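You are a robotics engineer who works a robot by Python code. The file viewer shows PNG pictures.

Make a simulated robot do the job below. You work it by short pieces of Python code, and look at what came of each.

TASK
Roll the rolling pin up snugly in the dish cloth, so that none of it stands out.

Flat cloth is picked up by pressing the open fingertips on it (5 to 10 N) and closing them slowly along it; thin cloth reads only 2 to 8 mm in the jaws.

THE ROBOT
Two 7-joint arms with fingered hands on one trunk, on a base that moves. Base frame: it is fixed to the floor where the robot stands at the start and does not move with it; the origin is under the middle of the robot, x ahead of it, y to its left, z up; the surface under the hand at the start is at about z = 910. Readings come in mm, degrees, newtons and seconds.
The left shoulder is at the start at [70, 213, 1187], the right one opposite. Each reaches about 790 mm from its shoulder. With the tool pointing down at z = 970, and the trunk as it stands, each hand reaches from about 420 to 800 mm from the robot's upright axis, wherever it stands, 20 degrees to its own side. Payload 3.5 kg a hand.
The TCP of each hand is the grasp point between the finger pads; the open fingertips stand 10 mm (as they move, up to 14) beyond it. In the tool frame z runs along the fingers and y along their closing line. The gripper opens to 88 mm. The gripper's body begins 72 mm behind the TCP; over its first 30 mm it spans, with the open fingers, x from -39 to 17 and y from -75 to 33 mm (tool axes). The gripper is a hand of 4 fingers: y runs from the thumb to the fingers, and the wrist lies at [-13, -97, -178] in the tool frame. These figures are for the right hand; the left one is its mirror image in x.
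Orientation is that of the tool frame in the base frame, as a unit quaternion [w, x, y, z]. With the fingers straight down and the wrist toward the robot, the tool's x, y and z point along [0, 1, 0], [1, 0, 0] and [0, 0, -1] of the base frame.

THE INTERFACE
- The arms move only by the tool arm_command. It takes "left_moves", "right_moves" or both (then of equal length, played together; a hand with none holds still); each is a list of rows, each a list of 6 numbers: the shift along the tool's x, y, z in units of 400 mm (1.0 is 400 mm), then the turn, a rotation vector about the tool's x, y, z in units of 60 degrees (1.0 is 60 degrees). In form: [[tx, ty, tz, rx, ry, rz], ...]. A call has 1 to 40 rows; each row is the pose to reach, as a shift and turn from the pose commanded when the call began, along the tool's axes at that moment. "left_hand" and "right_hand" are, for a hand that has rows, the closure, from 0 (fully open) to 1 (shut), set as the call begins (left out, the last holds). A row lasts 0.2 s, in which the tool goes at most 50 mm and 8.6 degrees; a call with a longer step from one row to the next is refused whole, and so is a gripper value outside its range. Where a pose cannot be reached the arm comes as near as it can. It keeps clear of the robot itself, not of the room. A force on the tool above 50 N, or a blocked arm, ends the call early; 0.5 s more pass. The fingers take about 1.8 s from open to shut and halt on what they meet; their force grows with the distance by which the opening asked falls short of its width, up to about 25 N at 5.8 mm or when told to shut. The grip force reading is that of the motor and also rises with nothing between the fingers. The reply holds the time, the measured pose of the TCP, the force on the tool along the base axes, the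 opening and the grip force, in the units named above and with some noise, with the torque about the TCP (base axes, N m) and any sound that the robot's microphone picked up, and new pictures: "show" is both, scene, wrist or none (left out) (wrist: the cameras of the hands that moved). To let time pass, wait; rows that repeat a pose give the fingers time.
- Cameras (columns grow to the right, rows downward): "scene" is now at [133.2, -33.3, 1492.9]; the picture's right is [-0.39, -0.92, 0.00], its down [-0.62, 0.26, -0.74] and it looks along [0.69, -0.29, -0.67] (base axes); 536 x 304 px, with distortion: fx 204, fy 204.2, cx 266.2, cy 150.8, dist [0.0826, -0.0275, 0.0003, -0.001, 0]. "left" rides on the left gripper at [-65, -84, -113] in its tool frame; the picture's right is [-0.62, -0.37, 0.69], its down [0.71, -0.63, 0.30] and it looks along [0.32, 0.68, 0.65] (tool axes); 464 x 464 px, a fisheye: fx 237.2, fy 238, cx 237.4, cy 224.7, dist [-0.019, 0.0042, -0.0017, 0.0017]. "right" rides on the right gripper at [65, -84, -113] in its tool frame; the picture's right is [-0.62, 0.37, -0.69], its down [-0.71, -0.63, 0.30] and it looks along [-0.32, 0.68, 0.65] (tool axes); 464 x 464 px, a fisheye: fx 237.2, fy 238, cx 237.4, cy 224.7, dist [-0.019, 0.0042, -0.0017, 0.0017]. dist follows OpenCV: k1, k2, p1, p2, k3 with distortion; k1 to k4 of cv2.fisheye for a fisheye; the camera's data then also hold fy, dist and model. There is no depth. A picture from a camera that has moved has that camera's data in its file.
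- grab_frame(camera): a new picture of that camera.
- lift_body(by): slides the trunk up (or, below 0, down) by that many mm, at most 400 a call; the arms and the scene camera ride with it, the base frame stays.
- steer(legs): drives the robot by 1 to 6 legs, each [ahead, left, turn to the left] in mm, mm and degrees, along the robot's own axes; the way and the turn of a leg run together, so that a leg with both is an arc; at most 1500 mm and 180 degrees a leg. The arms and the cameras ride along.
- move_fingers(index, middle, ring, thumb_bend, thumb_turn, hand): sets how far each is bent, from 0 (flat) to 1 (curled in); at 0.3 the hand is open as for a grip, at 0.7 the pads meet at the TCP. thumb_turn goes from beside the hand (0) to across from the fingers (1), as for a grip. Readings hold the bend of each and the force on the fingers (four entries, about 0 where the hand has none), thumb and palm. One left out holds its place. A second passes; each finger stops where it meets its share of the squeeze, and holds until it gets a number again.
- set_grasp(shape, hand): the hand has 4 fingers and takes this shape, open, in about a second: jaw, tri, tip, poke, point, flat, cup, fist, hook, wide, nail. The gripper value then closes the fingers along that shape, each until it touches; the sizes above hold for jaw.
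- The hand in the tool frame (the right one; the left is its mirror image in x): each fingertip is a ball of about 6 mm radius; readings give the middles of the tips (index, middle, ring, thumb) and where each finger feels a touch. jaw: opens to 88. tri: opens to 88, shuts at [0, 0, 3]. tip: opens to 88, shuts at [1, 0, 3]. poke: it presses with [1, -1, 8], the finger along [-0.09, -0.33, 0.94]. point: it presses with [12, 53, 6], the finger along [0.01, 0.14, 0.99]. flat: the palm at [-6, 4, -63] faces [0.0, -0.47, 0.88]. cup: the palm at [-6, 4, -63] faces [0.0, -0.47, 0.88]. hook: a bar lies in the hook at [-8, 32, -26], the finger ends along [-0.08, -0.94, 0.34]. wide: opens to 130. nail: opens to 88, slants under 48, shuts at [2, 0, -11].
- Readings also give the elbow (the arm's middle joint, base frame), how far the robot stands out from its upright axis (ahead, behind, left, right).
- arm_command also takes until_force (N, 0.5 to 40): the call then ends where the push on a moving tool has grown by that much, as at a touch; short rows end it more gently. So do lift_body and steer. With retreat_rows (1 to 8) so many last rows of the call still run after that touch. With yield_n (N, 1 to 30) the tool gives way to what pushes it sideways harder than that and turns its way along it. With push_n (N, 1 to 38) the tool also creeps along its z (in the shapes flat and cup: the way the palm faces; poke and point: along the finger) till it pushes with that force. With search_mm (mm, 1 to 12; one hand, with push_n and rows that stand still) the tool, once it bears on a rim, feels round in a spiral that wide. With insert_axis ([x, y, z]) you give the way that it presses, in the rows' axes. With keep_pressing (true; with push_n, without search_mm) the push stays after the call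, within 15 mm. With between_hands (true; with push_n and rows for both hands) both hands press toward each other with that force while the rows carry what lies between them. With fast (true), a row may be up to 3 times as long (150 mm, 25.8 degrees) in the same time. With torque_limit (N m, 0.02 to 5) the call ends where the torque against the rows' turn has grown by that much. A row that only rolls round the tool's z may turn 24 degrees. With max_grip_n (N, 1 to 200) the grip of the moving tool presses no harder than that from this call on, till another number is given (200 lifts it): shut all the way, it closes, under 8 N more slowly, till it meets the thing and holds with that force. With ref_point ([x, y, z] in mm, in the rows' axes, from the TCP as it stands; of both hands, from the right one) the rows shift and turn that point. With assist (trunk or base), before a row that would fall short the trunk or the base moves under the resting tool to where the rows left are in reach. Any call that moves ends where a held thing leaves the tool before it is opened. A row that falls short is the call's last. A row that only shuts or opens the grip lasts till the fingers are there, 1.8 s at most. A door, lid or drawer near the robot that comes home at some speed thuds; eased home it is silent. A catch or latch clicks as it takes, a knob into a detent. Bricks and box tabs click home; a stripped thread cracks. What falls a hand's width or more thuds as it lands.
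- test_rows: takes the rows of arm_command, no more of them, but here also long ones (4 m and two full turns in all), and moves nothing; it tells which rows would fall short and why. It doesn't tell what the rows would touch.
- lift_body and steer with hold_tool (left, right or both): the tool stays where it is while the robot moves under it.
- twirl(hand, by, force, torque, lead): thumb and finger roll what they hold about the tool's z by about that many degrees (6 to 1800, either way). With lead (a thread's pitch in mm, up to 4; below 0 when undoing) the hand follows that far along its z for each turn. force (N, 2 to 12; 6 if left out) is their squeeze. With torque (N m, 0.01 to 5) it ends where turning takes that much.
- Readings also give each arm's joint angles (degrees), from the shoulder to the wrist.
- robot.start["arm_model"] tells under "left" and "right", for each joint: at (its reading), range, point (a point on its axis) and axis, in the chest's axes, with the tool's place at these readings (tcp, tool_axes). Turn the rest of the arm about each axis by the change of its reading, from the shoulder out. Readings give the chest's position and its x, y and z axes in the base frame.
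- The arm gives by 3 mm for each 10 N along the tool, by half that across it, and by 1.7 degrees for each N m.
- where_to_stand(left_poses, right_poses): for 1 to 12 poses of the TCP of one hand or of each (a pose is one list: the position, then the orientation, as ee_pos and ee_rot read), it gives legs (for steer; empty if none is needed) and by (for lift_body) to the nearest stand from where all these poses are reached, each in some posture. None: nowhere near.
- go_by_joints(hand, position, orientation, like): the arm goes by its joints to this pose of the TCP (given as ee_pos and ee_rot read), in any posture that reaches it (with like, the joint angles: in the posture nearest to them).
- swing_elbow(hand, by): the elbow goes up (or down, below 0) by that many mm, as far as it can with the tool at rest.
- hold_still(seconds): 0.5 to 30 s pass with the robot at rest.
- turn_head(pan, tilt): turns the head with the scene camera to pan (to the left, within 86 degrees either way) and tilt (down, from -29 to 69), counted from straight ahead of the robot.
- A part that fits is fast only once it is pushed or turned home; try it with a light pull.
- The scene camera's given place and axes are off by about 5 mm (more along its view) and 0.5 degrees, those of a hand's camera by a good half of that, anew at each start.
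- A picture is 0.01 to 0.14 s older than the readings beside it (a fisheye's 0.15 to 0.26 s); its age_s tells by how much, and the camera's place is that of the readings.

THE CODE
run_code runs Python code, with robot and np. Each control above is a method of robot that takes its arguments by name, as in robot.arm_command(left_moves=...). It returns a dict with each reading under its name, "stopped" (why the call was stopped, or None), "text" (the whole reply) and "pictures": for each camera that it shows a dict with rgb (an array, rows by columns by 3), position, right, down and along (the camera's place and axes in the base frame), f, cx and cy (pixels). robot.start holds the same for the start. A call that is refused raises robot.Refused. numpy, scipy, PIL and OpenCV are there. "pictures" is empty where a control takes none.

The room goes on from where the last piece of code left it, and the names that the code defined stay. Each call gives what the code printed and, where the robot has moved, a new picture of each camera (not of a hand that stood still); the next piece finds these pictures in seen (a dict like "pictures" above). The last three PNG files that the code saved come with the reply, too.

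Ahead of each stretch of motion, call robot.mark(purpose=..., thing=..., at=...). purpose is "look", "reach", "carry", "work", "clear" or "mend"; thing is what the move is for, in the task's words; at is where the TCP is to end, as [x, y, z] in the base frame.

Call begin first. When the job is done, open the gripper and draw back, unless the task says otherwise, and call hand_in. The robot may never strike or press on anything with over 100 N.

Request:
begin()

```text
The code runs in /workdir/runs/start0.
time_s: 0.0
left_ee_pos: [599.5, 348.5, 1157.7]
left_ee_rot: [-0.002, 0.707, 0.707, -0.001]
left_force: [0.6, -0.7, -0.1]
left_ft_torque: [0.01, -0.02, 0.02]
left_opening: 87.6
left_grasp_force: 0.1
left_shape: jaw
left_bend: [0.3, 0.3, 0.3, 0.3, 0.97]
left_finger forces: [0.0, 0.0, 0.0, 0.1, 0.0, 0.0]
left_fingertips: [[-4.6, 49.2, 1.7], [9.1, 49.9, 2.9], [23.6, 50.3, 0.3], [-0.1, -49.9, 1.3]]
left_joint angles: [143.9, 40.0, 37.5, 77.4, 51.4, -20.9, -51.3]
left_elbow: [229.8, 388.7, 1365.1]
right_ee_pos: [320.8, -472.7, 1231.2]
right_ee_rot: [0.001, 0.707, 0.707, -0.001]
right_force: [-0.6, -0.2, -0.1]
right_ft_torque: [0.0, 0.01, 0.02]
right_opening: 87.9
right_grasp_force: 0.1
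right_shape: jaw
right_bend: [0.3, 0.3, 0.3, 0.3, 0.97]
right_finger forces: [0.0, 0.1, 0.1, 0.0, 0.1, 0.1]
right_fingertips: [[5.0, 49.2, 2.1], [-8.4, 49.9, 2.7], [-24.0, 50.8, 0.7], [0.2, -50.3, 1.3]]
right_joint angles: [166.1, 1.8, -84.9, 104.7, -72.2, -35.8, -20.5]
right_elbow: [144.3, -251.4, 1471.6]
trunk travel left (down, up): [-750.0, 90.0]
robot x, y, heading: [0.9, -1.4, 0.0]
stands out: [664.0, 265.0, 464.0, 532.0]
chest position: [1.9, 0.3, 1187.1]
chest axes: [[1.0, 0.0, -0.0024], [0.0, 1.0, -0.0001], [0.0024, 0.0001, 1.0]]
head pan, tilt: [-22.8, 41.8]
at 0 s; pictures: scene, right, left
```

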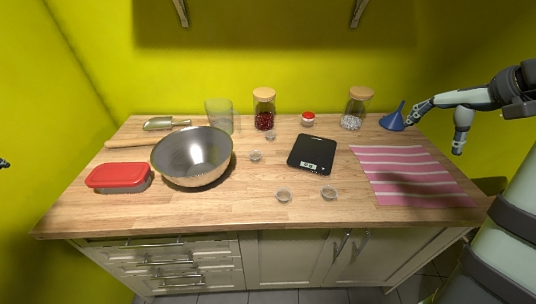

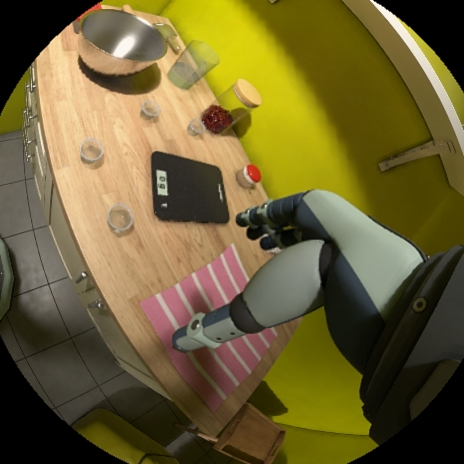

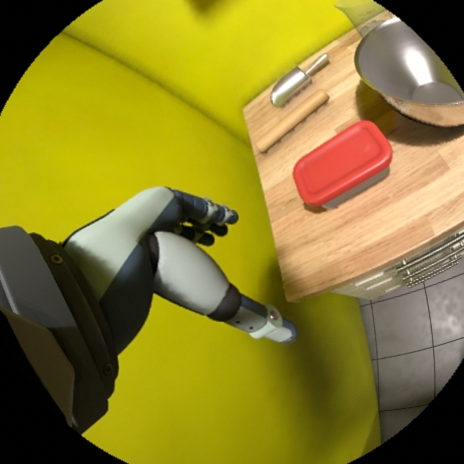

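```python
import cv2, numpy as np
from PIL import Image
S=robot.start
print(S.keys())
for k,p in S['pictures'].items():
    print(k,{a:(b if a!='rgb' else b.shape) for a,b in p.items()})
def save(p,name,s=3,crop=None):
    im=p['rgb'] if isinstance(p,dict) else p
    if crop: im=im[crop[1]:crop[3],crop[0]:crop[2]]
    im=cv2.resize(im,None,fx=s,fy=s,interpolation=cv2.INTER_CUBIC)
    Image.fromarray(im).save(name)
save(S['pictures']['scene'],'a.png',3)
save(S['pictures']['left'],'b.png',2)
save(S['pictures']['right'],'c.png',2)
print(S['arm_model'])
```

```text
dict_keys(['stopped', 'text', 'time_s', 'left_ee_pos', 'left_ee_rot', 'left_force', 'left_ft_torque', 'left_opening', 'left_grasp_force', 'left_shape', 'left_bend', 'left_finger forces', 'left_fingertips', 'left_joint angles', 'left_elbow', 'right_ee_pos', 'right_ee_rot', 'right_force', 'right_ft_torque', 'right_opening', 'right_grasp_force', 'right_shape', 'right_bend', 'right_finger forces', 'right_fingertips', 'right_joint angles', 'right_elbow', 'trunk travel left (down, up)', 'robot x, y, heading', 'stands out', 'chest position', 'chest axes', 'head pan, tilt', 'pictures', 'arm_model'])
scene {'position': array([ 133.2,  -33.3, 1492.9]), 'right': array([-0.3872, -0.922 ,  0.001 ]), 'down': array([-0.6168,  0.2582, -0.7435]), 'along': array([ 0.6853, -0.2885, -0.6687]), 'f': 204.0, 'cx': 266.2, 'cy': 150.8, 'fy': 204.2, 'dist': array([ 0.0826, -0.0275,  0.0003, -0.001 ,  0.    ]), 'model': 'radial', 'age_s': 0.086, 'rgb': (304, 536, 3)}
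right {'position': array([ 237.9, -407.7, 1342.8]), 'right': array([ 0.3681, -0.6192,  0.6936]), 'down': array([-0.6298, -0.7148, -0.304 ]), 'along': array([ 0.684 , -0.3249, -0.6531]), 'f': 237.2, 'cx': 237.4, 'cy': 224.7, 'fy': 238.0, 'dist': array([-0.019 ,  0.0042, -0.0017,  0.0017]), 'model': 'fisheye', 'age_s': 0.204, 'rgb': (464, 464, 3)}
left {'position': array([ 515.9,  284. , 1270.3]), 'right': array([-0.3679, -0.6201, -0.6928]), 'down': array([-0.6298,  0.7144, -0.3049]), 'along': array([ 0.6841,  0.3242, -0.6534]), 'f': 237.2, 'cx': 237.4, 'cy': 224.7, 'fy': 238.0, 'dist': array([-0.019 ,  0.0042, -0.0017,  0.0017]), 'model': 'fisheye', 'age_s': 0.211, 'rgb': (464, 464, 3)}
{'left': {'at': [143.87, 39.98, 37.47, 77.4, 51.38, -20.93, -51.27], 'range': [[-66.0, 170.0], [-23.0, 147.0], [-147.0, 147.0], [2.0, 144.0], [-84.0, 84.0], [-115.0, 115.0], [-172.0, 172.0]], 'point': [[67.1, 145.3, 0.3], [67.1, 212.8, 0.3], [107.0, 269.7, 55.2], [225.2, 388.9, 179.0], [442.7, 340.2, 194.9], [496.5, 360.4, 150.9], [529.7, 360.4, 107.1]], 'axis': [[0.0, -1.0, -0.0001], [-0.8091, 0.0, 0.5877], [-0.4503, -0.6424, -0.6201], [0.1925, 0.6083, -0.77], [0.2493, 0.7286, 0.6379], [0.6213, -0.6256, 0.4718], [-0.6048, -0.0001, 0.7964]], 'slides': [False, False, False, False, False, False, False], 'tcp': [594.0, 347.8, -26.6], 'tool_axes': [[-0.0001, 1.0, 0.0001], [1.0, 0.0001, 0.0037], [0.0037, 0.0001, -1.0]]}, 'right': {'at': [166.08, 1.79, -84.9, 104.75, -72.22, -35.79, -20.55], 'range': [[-66.0, 170.0], [-23.0, 147.0], [-147.0, 147.0], [2.0, 144.0], [-84.0, 84.0], [-115.0, 115.0], [-172.0, 172.0]], 'point': [[67.1, -145.5, 0.3], [67.1, -213.0, 0.3], [88.2, -215.7, 86.3], [139.6, -251.0, 285.3], [150.4, -470.7, 246.3], [217.4, -485.7, 223.6], [250.7, -485.8, 179.8]], 'axis': [[0.0,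 -1.0, -0.0001], [0.9712, 0.0, -0.2382], [0.2381, -0.0312, 0.9707], [0.968, 0.0889, -0.2346], [-0.2503, 0.2837, -0.9257], [-0.2806, -0.9363, -0.2111], [0.6052, -0.0019, -0.7961]], 'slides': [False, False, False, False, False, False, False], 'tcp': [315.0, -473.5, 46.1], 'tool_axes': [[0.0013, 1.0, -0.0014], [1.0, -0.0013, 0.0043], [0.0043, -0.0015, -1.0]]}}
at 0 s; pictures: a.png, b.png, c.png
```

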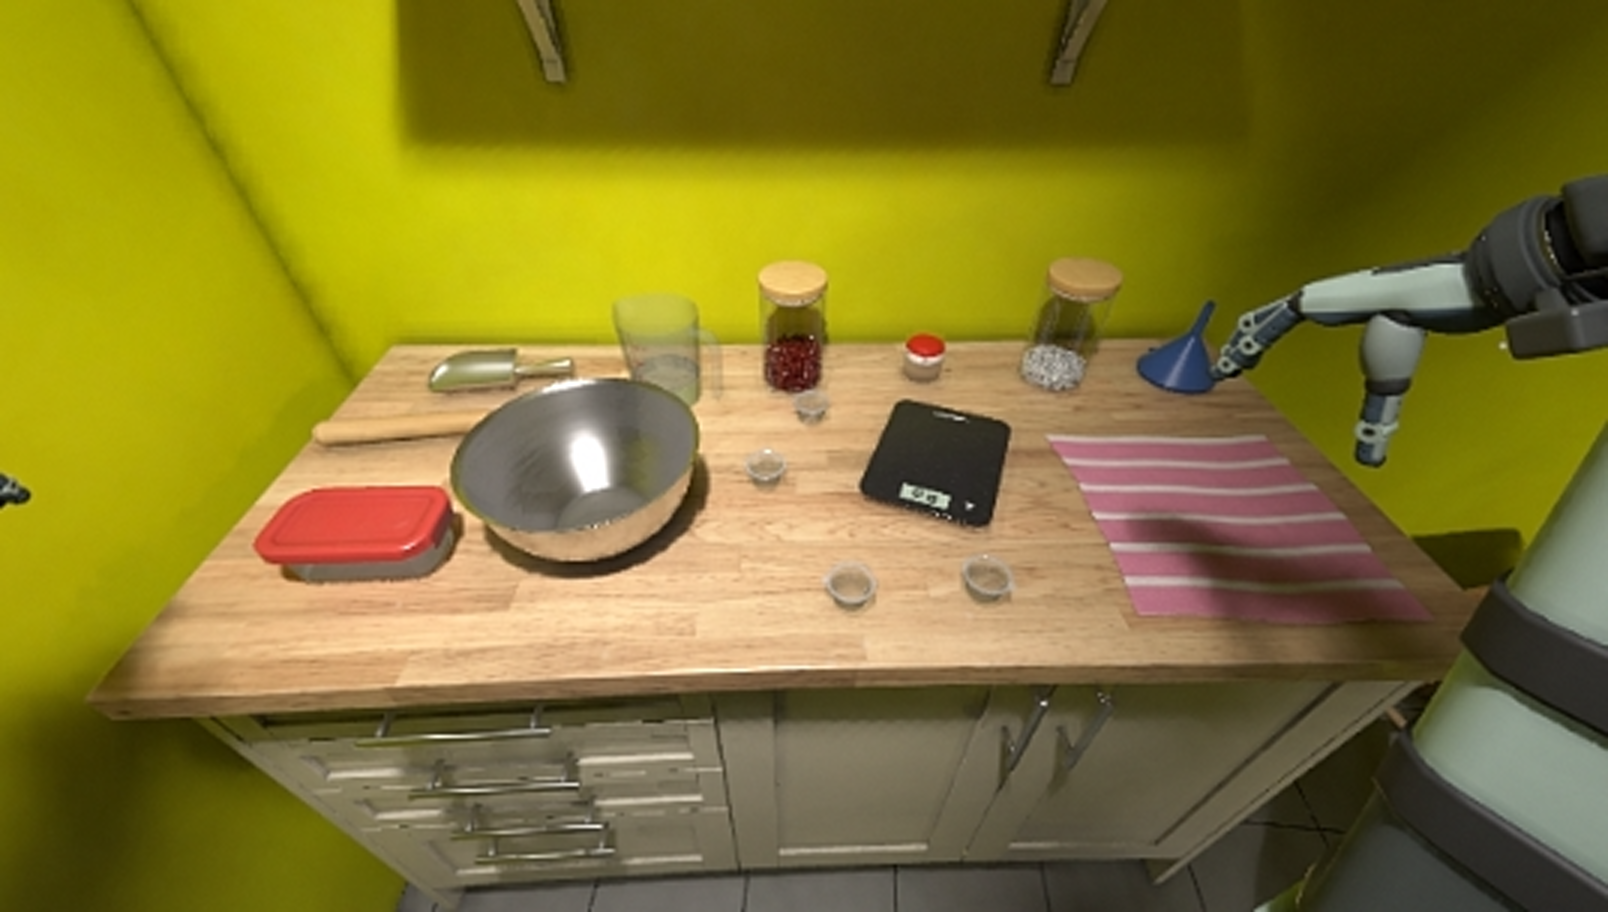

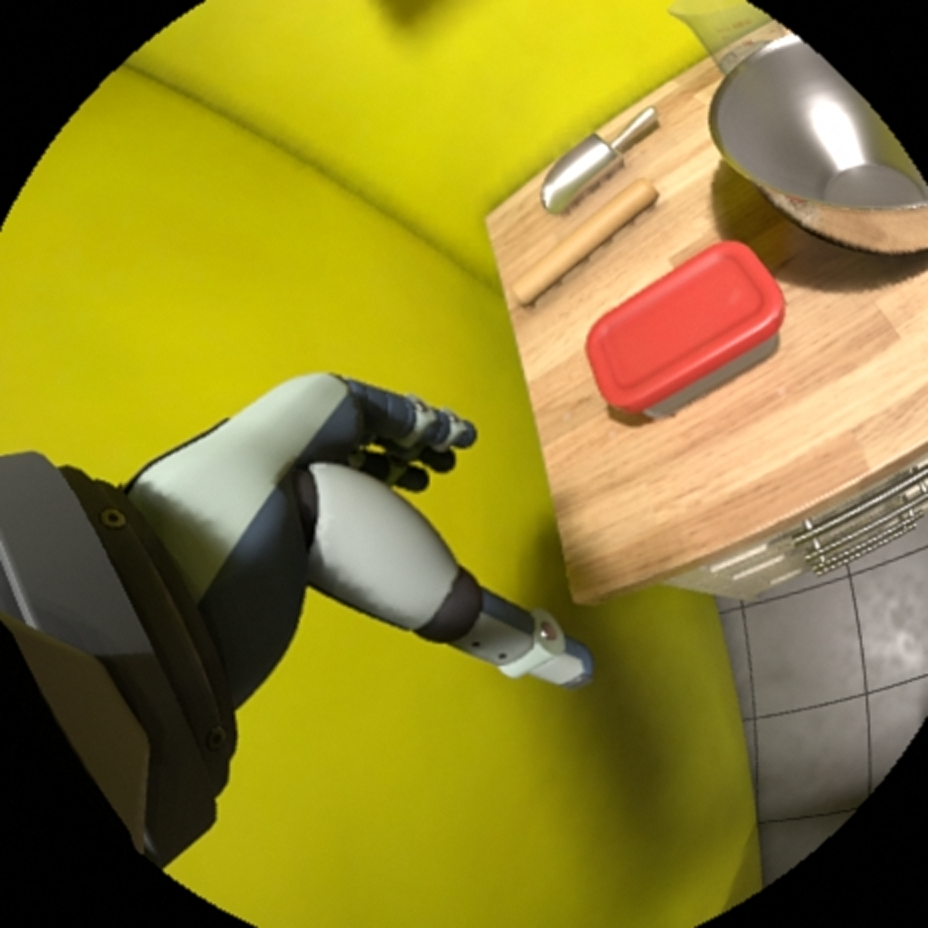

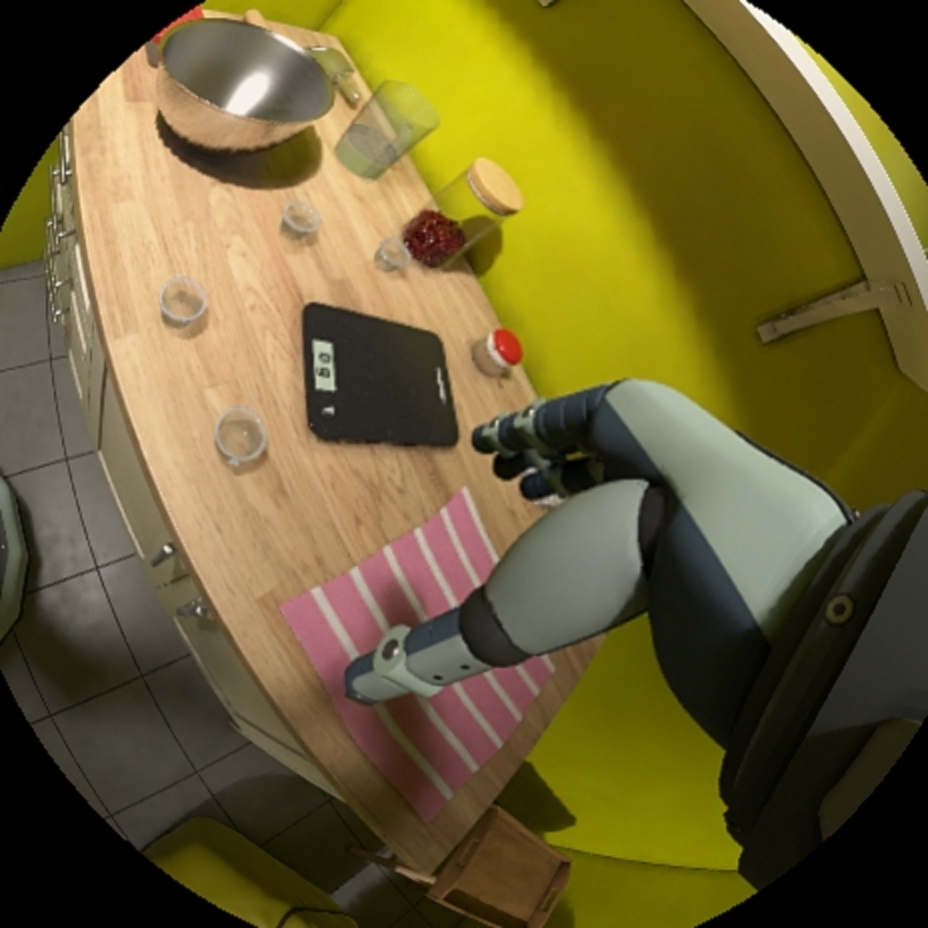

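```python
from scipy.spatial.transform import Rotation as Rot, Slerp
def camR(p): return np.stack([p['right'],p['down'],p['along']],1)
def K(p): return np.array([[p['f'],0,p['cx']],[0,p.get('fy',p['f']),p['cy']],[0,0,1.]])
def ray(p,u,v):
    pt=np.array([[[u,v]]],float)
    if p['model']=='fisheye':
        x=(u-p['cx'])/p['f']; y=(v-p['cy'])/p['fy']; td=np.hypot(x,y); k=p['dist']; t=td
        for i in range(20): t=td/(1+k[0]*t**2+k[1]*t**4+k[2]*t**6+k[3]*t**8)
        d=np.array([np.sin(t)*x/td,np.sin(t)*y/td,np.cos(t)])
    else:
        q=cv2.undistortPointsIter(pt,K(p),np.array(p['dist']),None,None,(3,100,1e-9))[0,0]; d=np.array([q[0],q[1],1])
    d=camR(p)@d; return d/np.linalg.norm(d)
def onz(p,u,v,z=910):
    d=ray(p,u,v); o=np.array(p['position']); return o+d*(z-o[2])/d[2]
def proj(p,P):
    P=np.asarray(P,float); c=(P-p['position'])@camR(p); k=p['dist']
    if p['model']=='fisheye':
        r=np.hypot(c[...,0],c[...,1])+1e-9; t=np.arctan2(r,c[...,2]); td=t*(1+k[0]*t**2+k[1]*t**4+k[2]*t**6+k[3]*t**8)
        x=td*c[...,0]/r; y=td*c[...,1]/r
    else:
        a=c[...,0]/c[...,2]; b=c[...,1]/c[...,2]; r2=a*a+b*b; g=1+k[0]*r2+k[1]*r2**2+k[4]*r2**3
        x=a*g+2*k[2]*a*b+k[3]*(r2+2*a*a); y=b*g+k[2]*(r2+2*b*b)+2*k[3]*a*b
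        bad=(r2>3.2)|(c[...,2]<0); x=np.where(bad,-99,x)
    return np.stack([p['f']*x+p['cx'],p['fy']*y+p['cy']],-1)
def tri(obs):
    A=np.zeros((3,3));b=np.zeros(3)
    for p,u,v in obs:
        d=ray(p,u,v);M=np.eye(3)-np.outer(d,d);A+=M;b+=M@p['position']
    X=np.linalg.solve(A,b)
    return X,[np.linalg.norm(np.cross(X-p['position'],ray(p,u,v))) for p,u,v in obs]
def ortho(p,xr,yr,z=910,s=1.0,grid=100,name=None):
    xs=np.arange(xr[1],xr[0],-1/s); ys=np.arange(yr[1],yr[0],-1/s)
    X,Y=np.meshgrid(xs,ys,indexing='ij'); uv=proj(p,np.stack([X,Y,np.full_like(X,z)],-1)).astype(np.float32)
    im=cv2.remap(p['rgb'],uv[...,0],uv[...,1],cv2.INTER_CUBIC)
    if grid:
        for x in range(int(np.ceil(xr[0]/grid))*grid,int(xr[1]),grid):
            r=int((xr[1]-x)*s); cv2.line(im,(0,r),(im.shape[1],r),(0,255,255),1); cv2.putText(im,str(x),(2,r-2),0,0.45,(255,255,255),1)
        for y in range(int(np.ceil(yr[0]/grid))*grid,int(yr[1]),grid):
            c=int((yr[1]-y)*s); cv2.line(im,(c,0),(c,im.shape[0]),(0,255,255),1); cv2.putText(im,str(y),(c+2,12),0,0.45,(255,255,255),1)
    if name: Image.fromarray(im).save(name)
    return im
P0=S['pictures']
ortho(P0['scene'],(0,1300),(-1100,600),name='a.png',s=0.9)
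ortho(P0['right'],(0,900),(-1100,-200),name='b.png',s=1.2)
ortho(P0['left'],(500,1300),(-200,600),name='c.png',s=1.2)
sc,L,R=P0['scene'],P0['left'],P0['right']
print(tri([(sc,1047/3,435/3),(R,466/2,487/2)]))
print(tri([(sc,1138/3,613/3),(R,280/2,605/2)]))
print(tri([(sc,1431/3,618/3),(R,428/2,821/2)]))
print(tri([(sc,1266/3,436/3),(R,555/2,671/2)]))
print(tri([(sc,88/3,697/3),(L,571/2,597/2)]))
print(tri([(sc,392/3,346/3),(L,486/2,217/2)]))
print(tri([(sc,316/3,433/3),(L,519/2,295/2)]))
```

```text
(array([ 636.00089375, -643.23704146,  901.54813337]), [np.float64(2.2391019618539536), np.float64(2.2391019618540207)])
(array([ 354.4097469 , -531.74948672,  900.07128069]), [np.float64(1.4693537349934547), np.float64(1.469353734993445)])
(array([ 237.48534628, -828.80891659,  887.00026236]), [np.float64(0.3322358684862505), np.float64(0.33223586848631775)])
(array([ 522.67009518, -943.27779465,  889.18253847]), [np.float64(2.277203596919907), np.float64(2.2772035969201743)])
(array([669.91949983, 456.56217333, 915.53284718]), [np.float64(6.321944736450565), np.float64(6.321944736450788)])
(array([1198.8337522 ,  234.79795489,  930.55508349]), [np.float64(3.3725426752687477), np.float64(3.372542675268866)])
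(array([945.67105122, 294.94578346, 964.20030465]), [np.float64(1.7064570021080114), np.float64(1.7064570021083987)])
at 0 s; pictures: a.png, b.png, c.png
```

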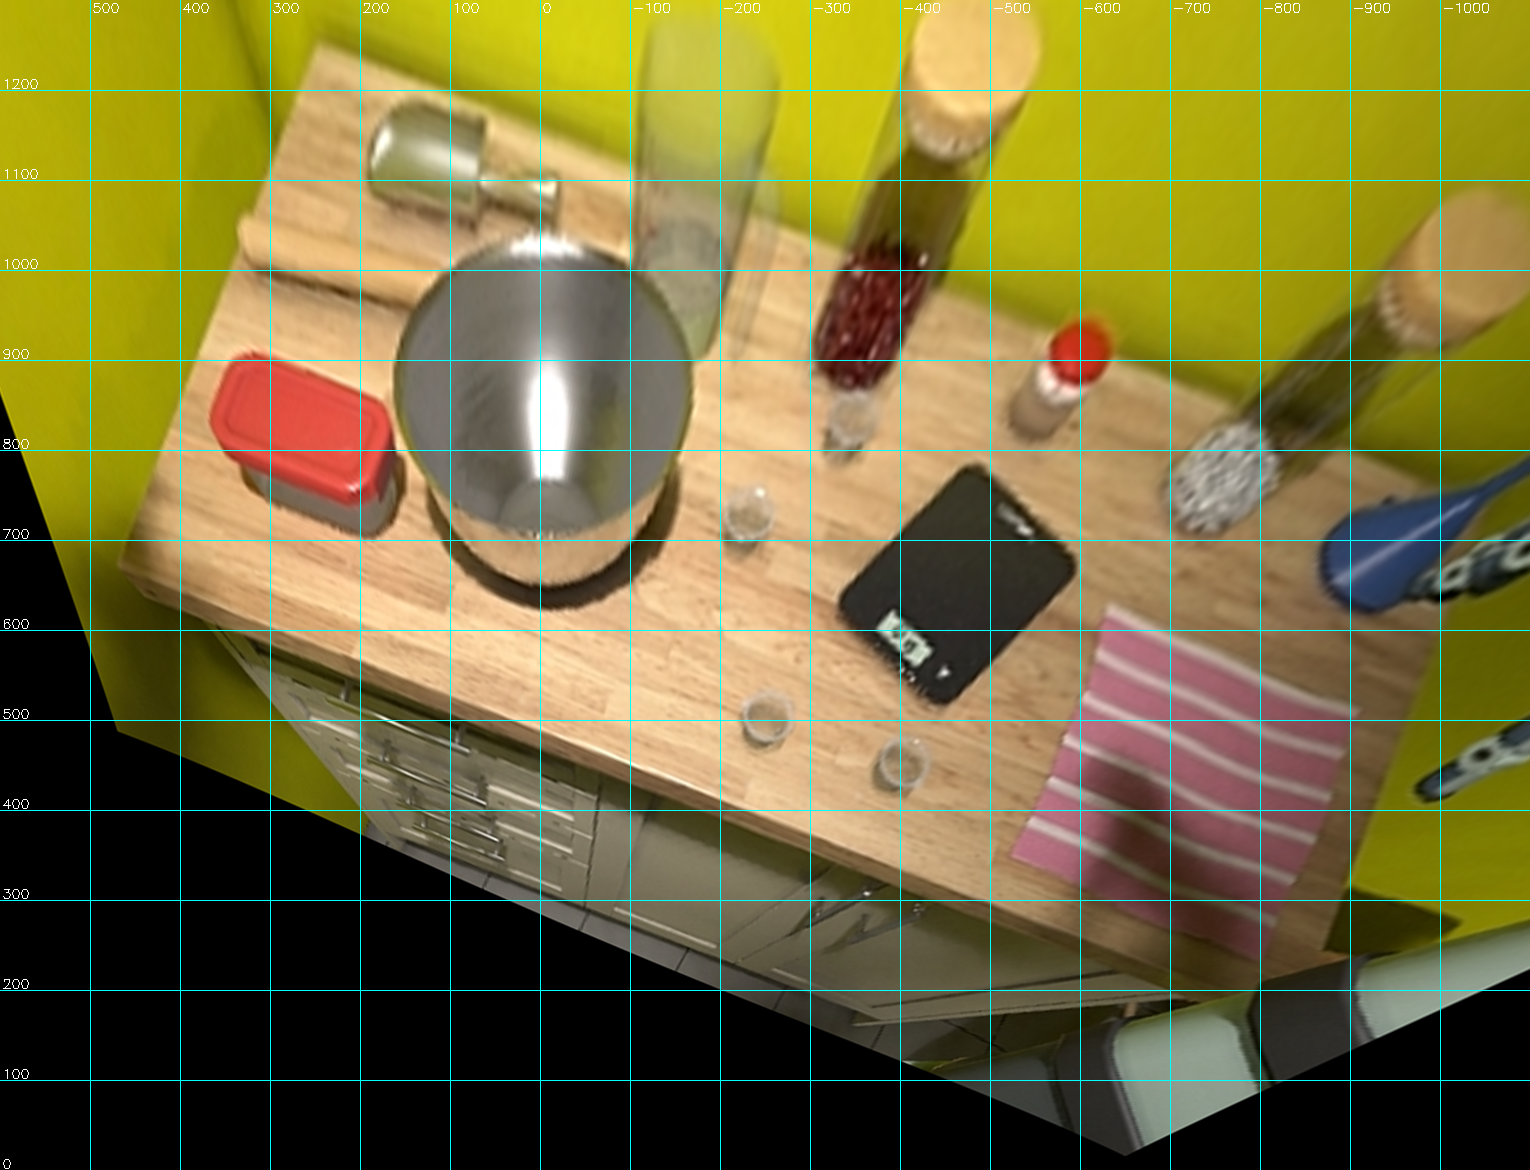

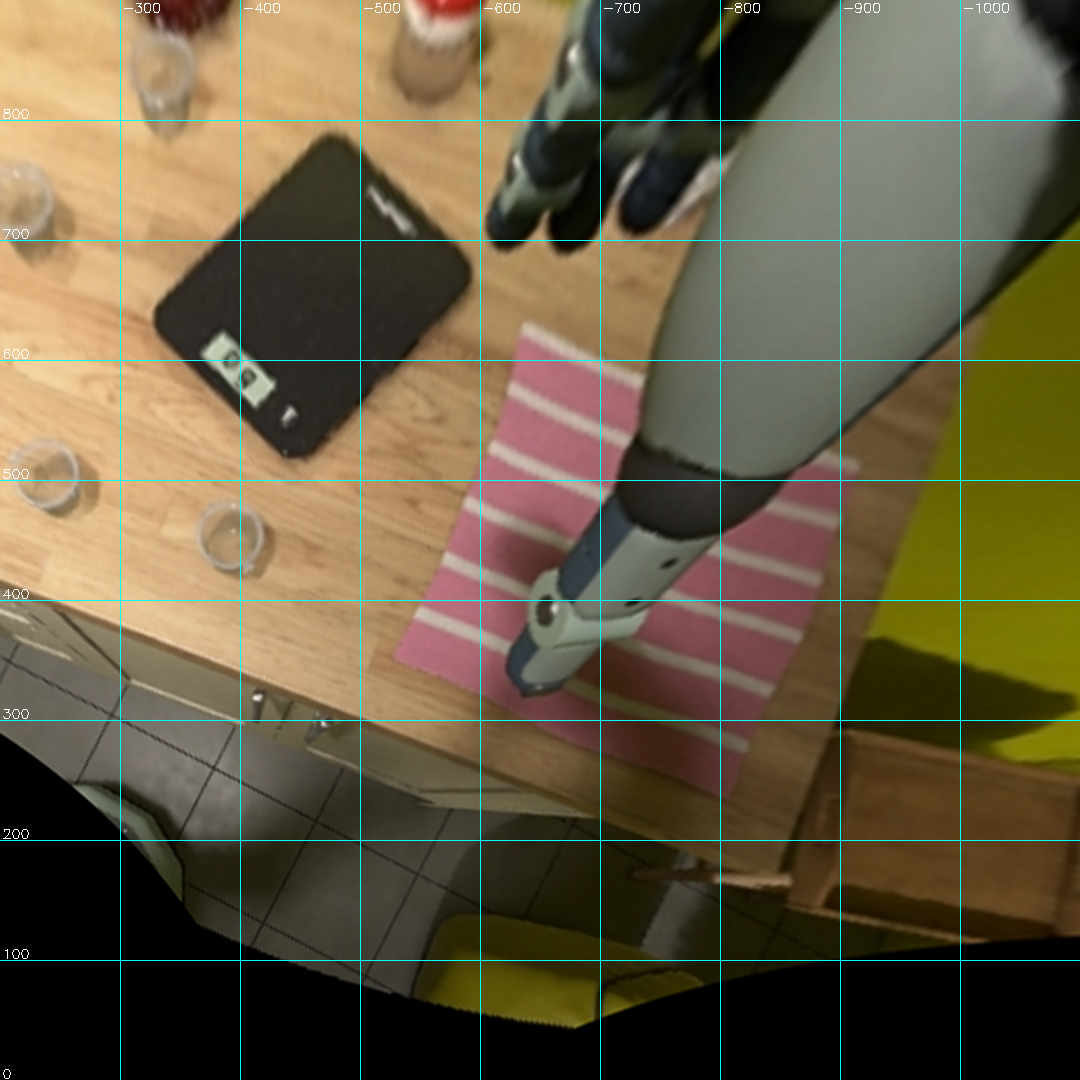

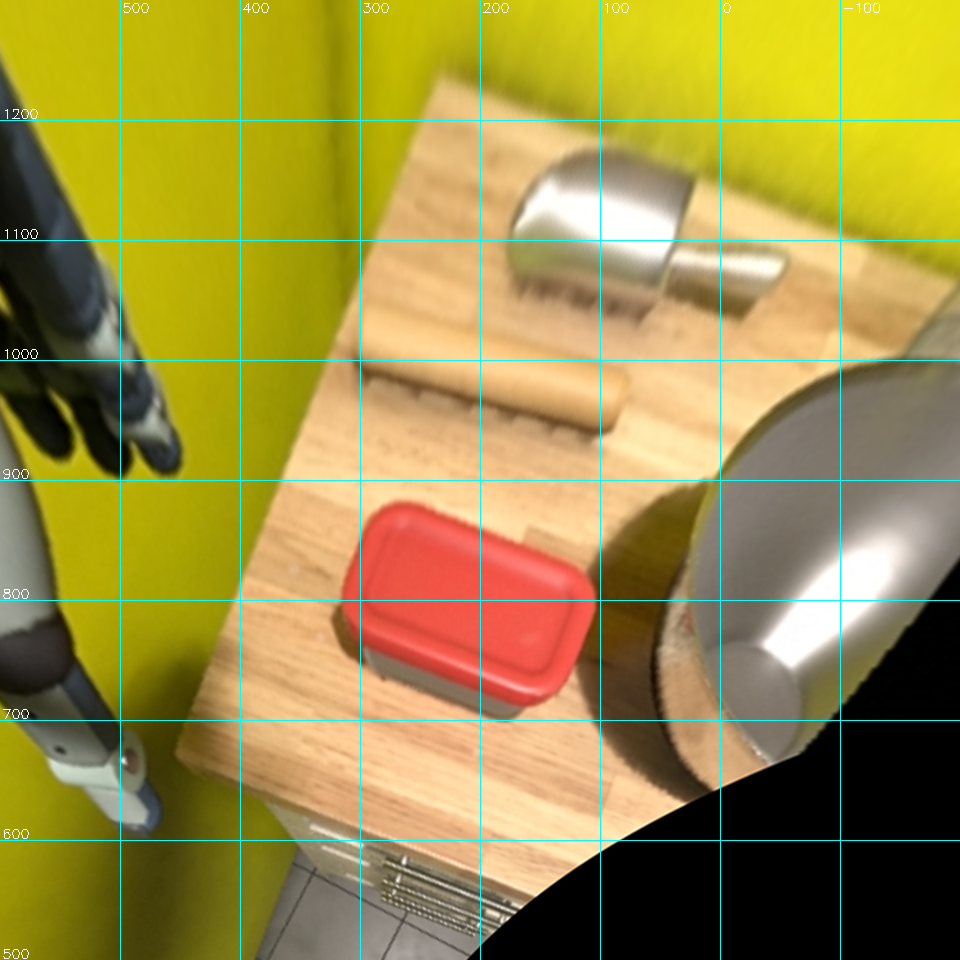

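```python
TH=np.radians(-21.0)
U=np.array([np.cos(TH),np.sin(TH),0]);V=np.array([-np.sin(TH),np.cos(TH),0]);Z=np.array([0,0,1.])
CM=np.stack([U,V,Z],1)
def toC(P): return np.asarray(P)@CM
def frC(c): return np.asarray(c,float)@CM.T
def orthoC(p,ur,vr,z=910,s=1.0,grid=100,name=None):
    q=dict(p)
    for k in ('position','right','down','along'): q[k]=toC(p[k])
    return ortho(q,ur,vr,z,s,grid,name)
np.set_printoptions(precision=1,suppress=True)
def avg(cam,n=6):
    ps=[robot.grab_frame(camera=cam)['pictures'][cam] for i in range(n)]
    p=dict(ps[-1]); p['rgb']=np.mean([q['rgb'] for q in ps],0).round().astype(np.uint8); return p
sc,L,R=avg('scene'),avg('left'),avg('right')
for z in (0,150,300): print('base',z,onz(R,26/2,540/2,z),onz(R,0,640/2,z),onz(R,0,475/2,z))
for z in (0,300,450,600): print('yellow',z,toC(onz(R,143/2,852/2,z)),toC(onz(R,200/2,817/2,z)),toC(onz(R,350/2,915/2,z)))
print('left wall floor',toC(onz(L,720/2,605/2,0)),toC(onz(L,765/2,870/2,0)))
print('bracket',toC(tri([(sc,1063/3,82/3),(R,762/2,333/2)])[0]))
a=orthoC(L,(740,1000),(350,720),z=927,s=3,grid=50)
b=orthoC(sc,(740,1000),(350,720),z=927,s=3,grid=50)
Image.fromarray(np.vstack([a,b])).save('a.png')
save(L,'b.png',8,(245,70,345,170))
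g=(255*(R['rgb']/255.)**0.55).astype(np.uint8)
save(g,'c.png',4,(0,200,320,464))
```

```text
base 0 [ 208.9 -125.5    0. ] [ -37.1 -232.9    0. ] [263.2  50.3   0. ]
base 150 [ 212.2 -157.   150. ] [  -6.4 -252.4  150. ] [260.4  -0.8 150. ]
base 300 [ 215.4 -188.6  300. ] [  24.3 -272.   300. ] [257.6 -52.  300. ]
yellow 0 [  35.6 -878.4    0. ] [ 248.5 -889.5    0. ] [  348.8 -1505.7     0. ]
yellow 300 [ 109.9 -748.1  300. ] [ 275.3 -756.7  300. ] [  353.2 -1235.3   300. ]
yellow 450 [ 147. -683.  450.] [ 288.6 -690.4  450. ] [  355.3 -1100.1   450. ]
yellow 600 [ 184.2 -617.9  600. ] [ 302. -624.  600.] [ 357.5 -964.9  600. ]
left wall floor [520.4 761.2   0. ] [-255.3  762.9    0. ]
bracket [1064.6 -360.2 1302.3]
at 0 s; pictures: a.png, b.png, c.png
```

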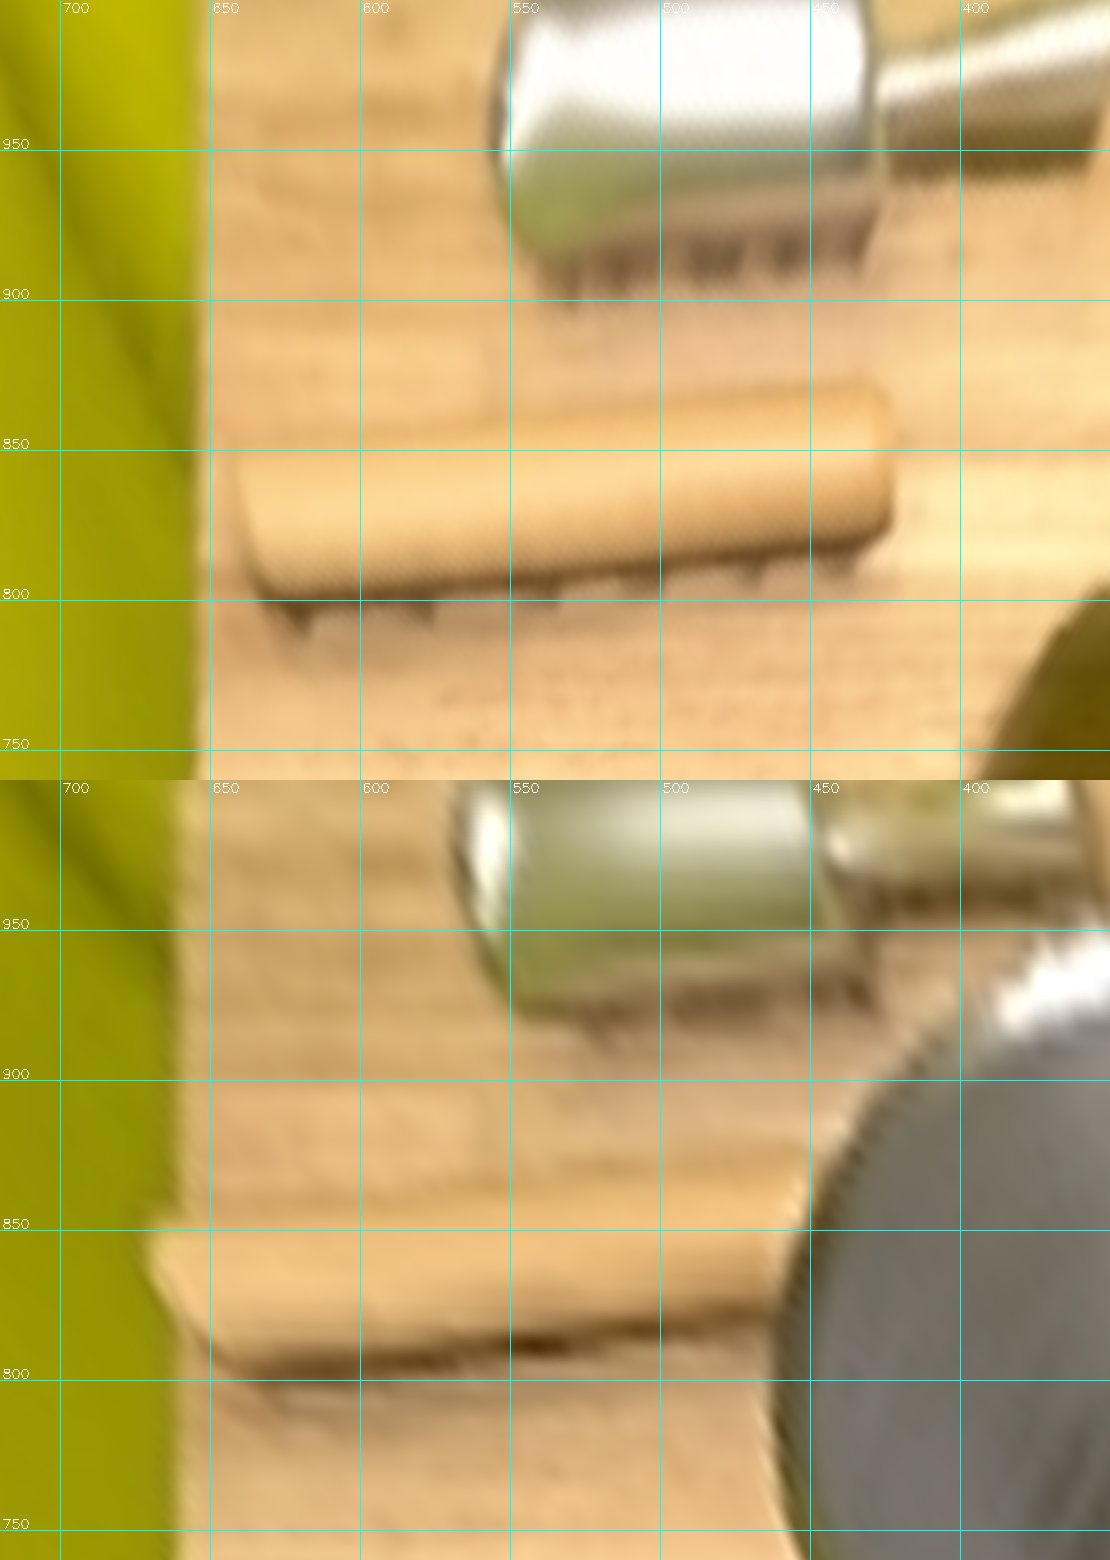

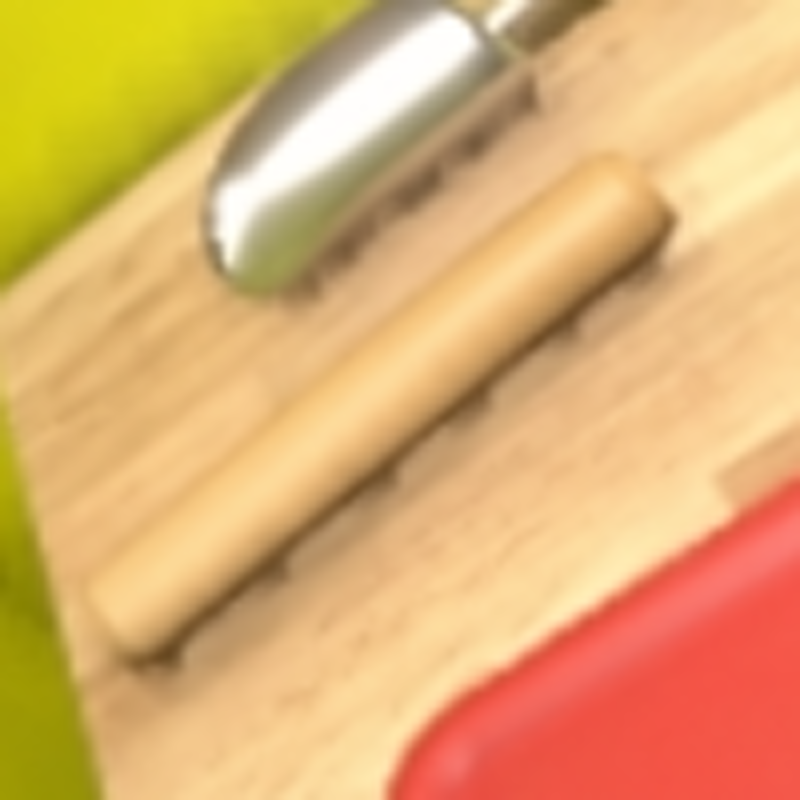

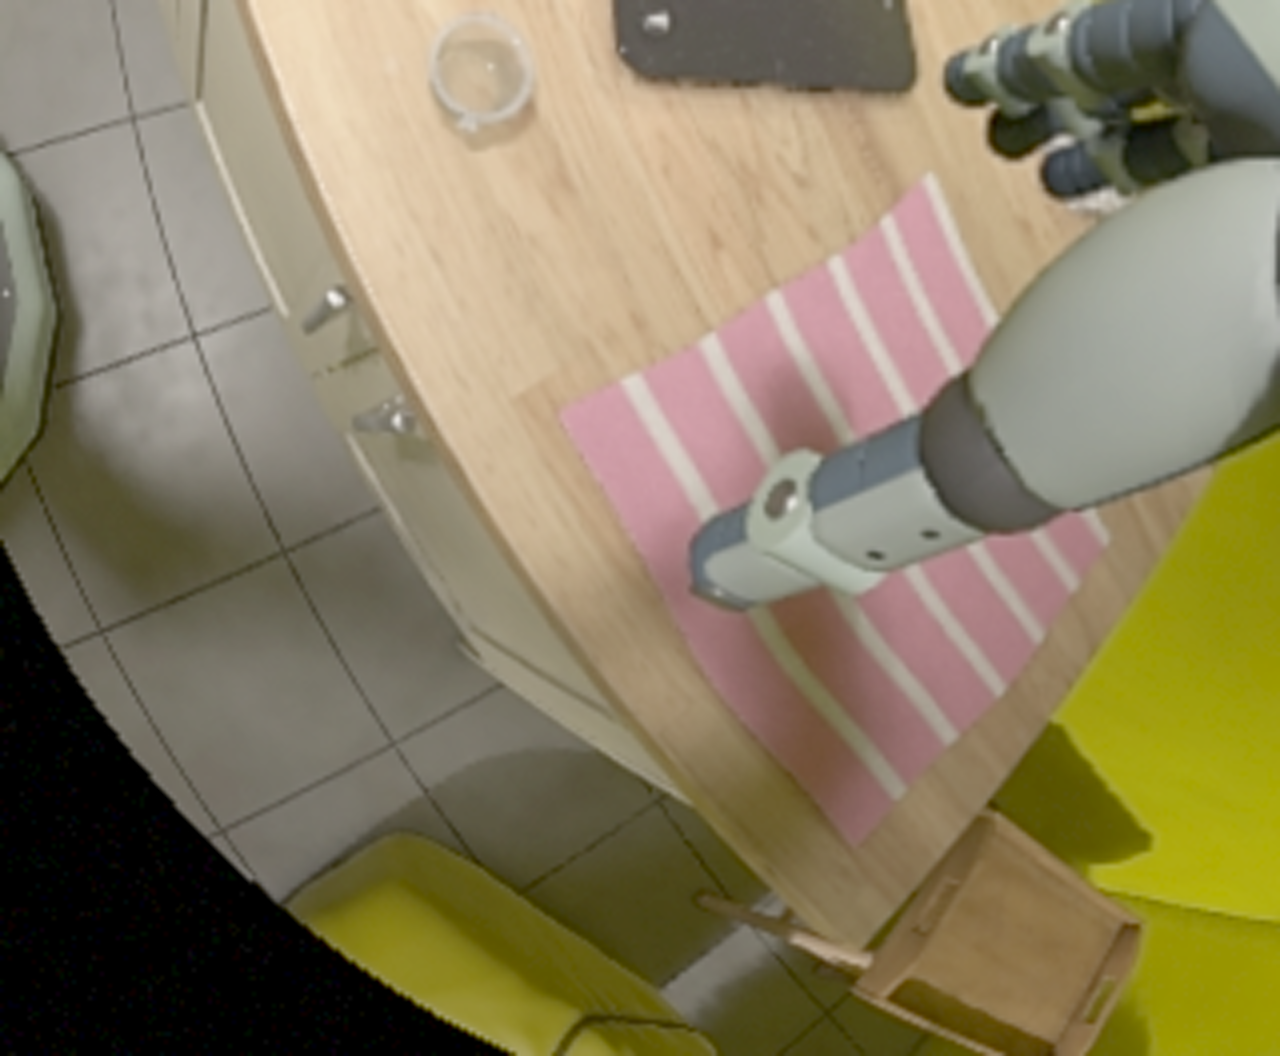

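```python
from scipy.optimize import least_squares
AM=S['arm_model']
def fk(h,q):
    m=AM[h]; Rm=np.eye(3); t=np.zeros(3); pts=[]
    for i in range(7):
        a=np.array(m['axis'][i]);a/=np.linalg.norm(a); p=np.array(m['point'][i]); pts.append(Rm@p+t)
        Ri=Rot.from_rotvec(a*np.radians(q[i]-m['at'][i])).as_matrix()
        t=Rm@(p-Ri@p)+t; Rm=Rm@Ri
    return Rm@np.array(m['tcp'])+t, Rm@np.array(m['tool_axes']).T, pts
def ik(h,p,Rt,q0=None):
    m=AM[h]; lo,hi=np.array(m['range']).T; q0=np.array(m['at'] if q0 is None else q0,float)
    def f(q):
        a,b,_=fk(h,q); return np.r_[a-p,Rot.from_matrix(b@Rt.T).as_rotvec()*300,(q-q0)*0.02]
    s=least_squares(f,np.clip(q0,lo+4,hi-4),bounds=(lo+3,hi-3)); return s.x,np.linalg.norm(s.fun[:6])
RD=np.array([[0,1,0],[1,0,0],[0,0,-1.]]).T
def ori(yaw=0,pitch=0,roll=0):
    # in counter frame; pitch>0 : fingers point forward
    return Rot.from_euler('z',yaw,degrees=True).as_matrix()@Rot.from_euler('y',-pitch,degrees=True).as_matrix()@Rot.from_euler('x',roll,degrees=True).as_matrix()@RD
def ikC(h,stand,c,Rc,q0=None,zc=1187):
    Rh=Rot.from_euler('z',stand[2],degrees=True).as_matrix()
    p=Rh.T@(np.array(c)-[stand[0],stand[1],zc]); q,e=ik(h,p,Rh.T@Rc,q0)
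    return q,round(e,1),Rh@fk(h,q)[2][3]+[stand[0],stand[1],zc]
for st in [(150,230,0),(150,180,0),(130,250,0),(160,250,0)]:
    for pit in (0,10):
        print(st,pit,ikC('left',st,(836,531,926),ori(5.7,pit)))
print()
for us in (20,60,100):
  st=(us,-520,0)
  for c,o in [((530,-445,915),ori(-10)),((600,-520,926),ori(0)),((660,-445,925),ori(-10)),((560,-450,895),ori(-12,28)),((900,-450,895),ori(-12,28))]:
    print(st,c,ikC('left',st,c,o))
```

```text
(150, 230, 0) 0 (array([104.8,  27. ,  41.2,  57.7,  31.7,  -6.3, -40.6]), np.float64(0.0), array([ 485. ,  560. , 1236.5]))
(150, 230, 0) 10 (array([106.6,  32.9,  40.3,  70.5,  23.7,   9.6, -39.9]), np.float64(0.0), array([ 470.5,  587.3, 1240.6]))
(150, 180, 0) 0 (array([103.7,  30.6,  39.9,  52.8,  29. , -11. , -45.4]), np.float64(0.0), array([ 478.3,  526.9, 1228.6]))
(150, 180, 0) 10 (array([105.9,  37.3,  39.2,  66.5,  20.3,   4.8, -45.1]), np.float64(0.0), array([ 459.6,  557. , 1233.8]))
(130, 250, 0) 0 (array([101.5,  21. ,  41.4,  48.4,  32.3, -10.4, -40. ]), np.float64(0.0), array([ 478.1,  550.6, 1223.3]))
(130, 250, 0) 10 (array([103.9,  27.7,  41.7,  63.4,  24.9,   7.1, -38.7]), np.float64(0.0), array([ 464.6,  582.9, 1231.9]))
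(160, 250, 0) 0 (array([106.6,  27.1,  41.6,  63.5,  33. ,  -2.6, -38. ]), np.float64(0.0), array([ 493.3,  580.2, 1244.8]))
(160, 250, 0) 10 (array([108. ,  32.3,  40.4,  75.2,  25.4,  13.1, -37.3]), np.float64(0.0), array([ 480.6,  604.6, 1247.1]))

(20, -520, 0) (530, -445, 915) (array([115.3,  17.9,  47.9, 109.9,  42.5,  23.9, -13.7]), np.float64(0.0), array([ 355. , -237. , 1293.3]))
(20, -520, 0) (600, -520, 926) (array([110.1,  -1.1,  51.9,  81. ,  50.5,  11.2,  -6.1]), np.float64(0.0), array([ 369.7, -335.9, 1272.3]))
(20, -520, 0) (660, -445, 925) (array([107.4,  10.4,  47.8,  72.9,  36.1,   3.8, -31.4]), np.float64(0.0), array([ 373.4, -275. , 1257.4]))
(20, -520, 0) (560, -450, 895) (array([106.8,  17.3,  32.5, 113.5,   2.8,  62.9, -37.1]), np.float64(0.0), array([ 368.1, -234.1, 1247.4]))
(20, -520, 0) (900, -450, 895) (array([ 78.9,  -6.6,  17.8,  11.2,   0.1,  -0.8, -20.7]), np.float64(87.9), array([ 368.7, -350.1, 1104.7]))
(60, -520, 0) (530, -445, 915) (array([117.3,  17.6,  47.9, 119.2,  45.8,  28.6,  -6. ]), np.float64(0.0), array([ 391.5, -238.5, 1302.7]))
(60, -520, 0) (600, -520, 926) (array([113. ,  -0.1,  52.8,  92.3,  53.3,  15.3,   2. ]), np.float64(0.0), array([ 405.4, -330.7, 1287. ]))
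(60, -520, 0) (660, -445, 925) (array([110.9,  14.1,  48.1,  86.2,  37.8,  10.5, -26.4]), np.float64(0.0), array([ 406.1, -256.4, 1274. ]))
(60, -520, 0) (560, -450, 895) (array([109.2,  13.6,  29.9, 121.3,   7.7,  70.5, -27.7]), np.float64(0.0), array([ 409.3, -252.1, 1259.9]))
(60, -520, 0) (900, -450, 895) (array([ 78.3,  -7.1,  17. ,  11.2,   0.2,  -1.2, -20. ]), np.float64(50.6), array([ 407.4, -352. , 1101.6]))
(100, -520, 0) (530, -445, 915) (array([119.2,  15.4,  47.8, 127.8,  49.7,  32.7,   3.9]), np.float64(0.0), array([ 429.6, -249.7, 1312.7]))
(100, -520, 0) (600, -520, 926) (array([115.6,  -0.4,  53.5, 102.2,  56.3,  18.3,  10.8]), np.float64(0.0), array([ 440.2, -332.7, 1300.1]))
(100, -520, 0) (660, -445, 925) (array([113.8,  16.6,  48.2,  97.7,  39.9,  16.3, -21. ]), np.float64(0.0), array([ 439.1, -243.8, 1287. ]))
(100, -520, 0) (560, -450, 895) (array([106. ,  15.6,  35.9, 128.3,  22.6,  78.6, -18.7]), np.float64(0.0), array([ 451.1, -244.3, 1245. ]))
(100, -520, 0) (900, -450, 895) (array([ 77.5,  -7.4,  18.6,  11.3,   0.6,  -1.7, -21.5]), np.float64(13.5), array([ 446. , -354.4, 1098.4]))
at 0 s; pictures: none, as the robot has not moved
```

```python
last=S
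def keep(r):
    global last
    last=r; return r
def standC(r=None):
    r=r or last; x,y,h=r['robot x, y, heading']; c=toC([x,y,0]); return np.array([c[0],c[1],h-np.degrees(TH)])
def leg_to(st,frm=None):
    s=standC() if frm is None else np.array(frm,float)
    h=np.radians(s[2]); d=np.array(st[:2])-s[:2]; d=np.array([[np.cos(h),np.sin(h)],[-np.sin(h),np.cos(h)]])@d
    t=np.radians(st[2]-s[2])
    if abs(t)>1e-4:
        Vm=np.array([[np.sin(t),-(1-np.cos(t))],[1-np.cos(t),np.sin(t)]])/t; d=np.linalg.solve(Vm,d)
    return [float(d[0]),float(d[1]),float(np.degrees(t))]
def poseC(h,r=None):
    r=r or last; q=r[h+'_ee_rot']; return toC(r[h+'_ee_pos']), CM.T@Rot.from_quat([q[1],q[2],q[3],q[0]]).as_matrix()
def rep(r=None,hs=('left','right')):
    r=r or last
    print('t',r['time_s'],'stopped',r['stopped'],'stand',standC(r),'chest z',r['chest position'][2])
    for h in hs:
        p,Rm=poseC(h,r); e=Rot.from_matrix(Rm@RD.T).as_euler('ZYX',degrees=True)*[1,-1,1]
        print(h,'pos',p,'ypr',e,'F',toC(r[h+'_force']),'T',np.round(toC(r[h+'_ft_torque']),2).tolist(),'open',r[h+'_opening'],'grip',r[h+'_grasp_force'],'ff',r[h+'_finger forces'],'elbow',toC(r[h+'_elbow']))
    for l in r['text'].split('\n'):
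        if any(w in l.lower() for w in ('sound','short','heard')): print(l)
leg=leg_to((140,180,0)); print(leg)
robot.mark(purpose='reach',thing='rolling pin',at=frC((836,531,926)).tolist())
r=keep(robot.steer(legs=[leg])); rep()
```

```text
[170.26948043746043, 153.5434483427694, -21.0]
t 2.4 stopped None stand [140.6 185.7   0.4] chest z 1186.0
left pos [ 738.   532.4 1156.7] ypr [ 0.1 -0.2 -0. ] F [ 0.2  0.7 -0.8] T [-0.03, 0.02, 0.0] open 87.6 grip 0.0 ff [0.0, 0.0, 0.0, 0.0, 0.1, 0.0] elbow [ 364.9  571.1 1365.6]
right pos [ 460.7 -290.  1231.4] ypr [ 0.1 -0.1 -0.1] F [ 0.7  0.3 -0.5] T [-0.0, 0.01, 0.03] open 87.9 grip 0.1 ff [0.0, 0.0, 0.0, 0.0, 0.0, 0.0] elbow [ 284.6  -65.5 1471.8]
at 2 s; pictures: scene, right, left
```

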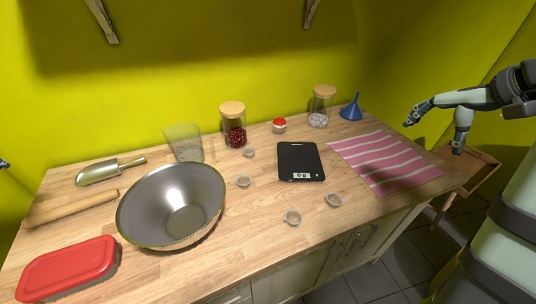

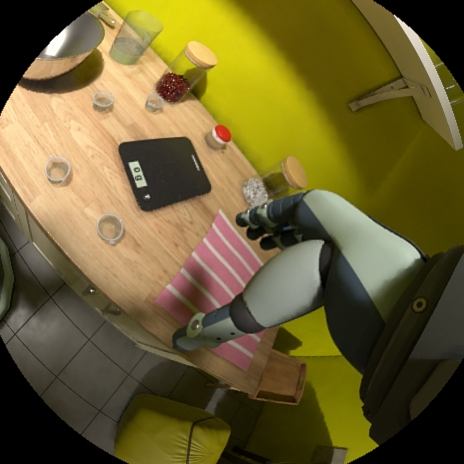

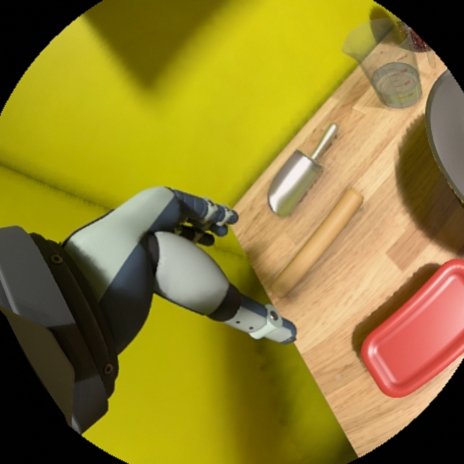

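```python
sc1,L1,R1=avg('scene'),avg('left'),avg('right')
a=orthoC(L1,(680,980),(350,720),z=925.5,s=2.6,grid=50)
b=orthoC(sc1,(740,980),(350,720),z=925.5,s=2.6,grid=50)
Image.fromarray(np.vstack([a,b])).save('a.png')
g=(255*(R1['rgb']/255.)**0.55).astype(np.uint8)
save(g,'c.png',4,(60,200,380,464))
print(toC(L1['position']),toC(sc1['position']))
```

```text
[ 653.5  467.3 1270.4] [ 272.3  149.7 1492.9]
at 2 s; pictures: a.png, c.png
```

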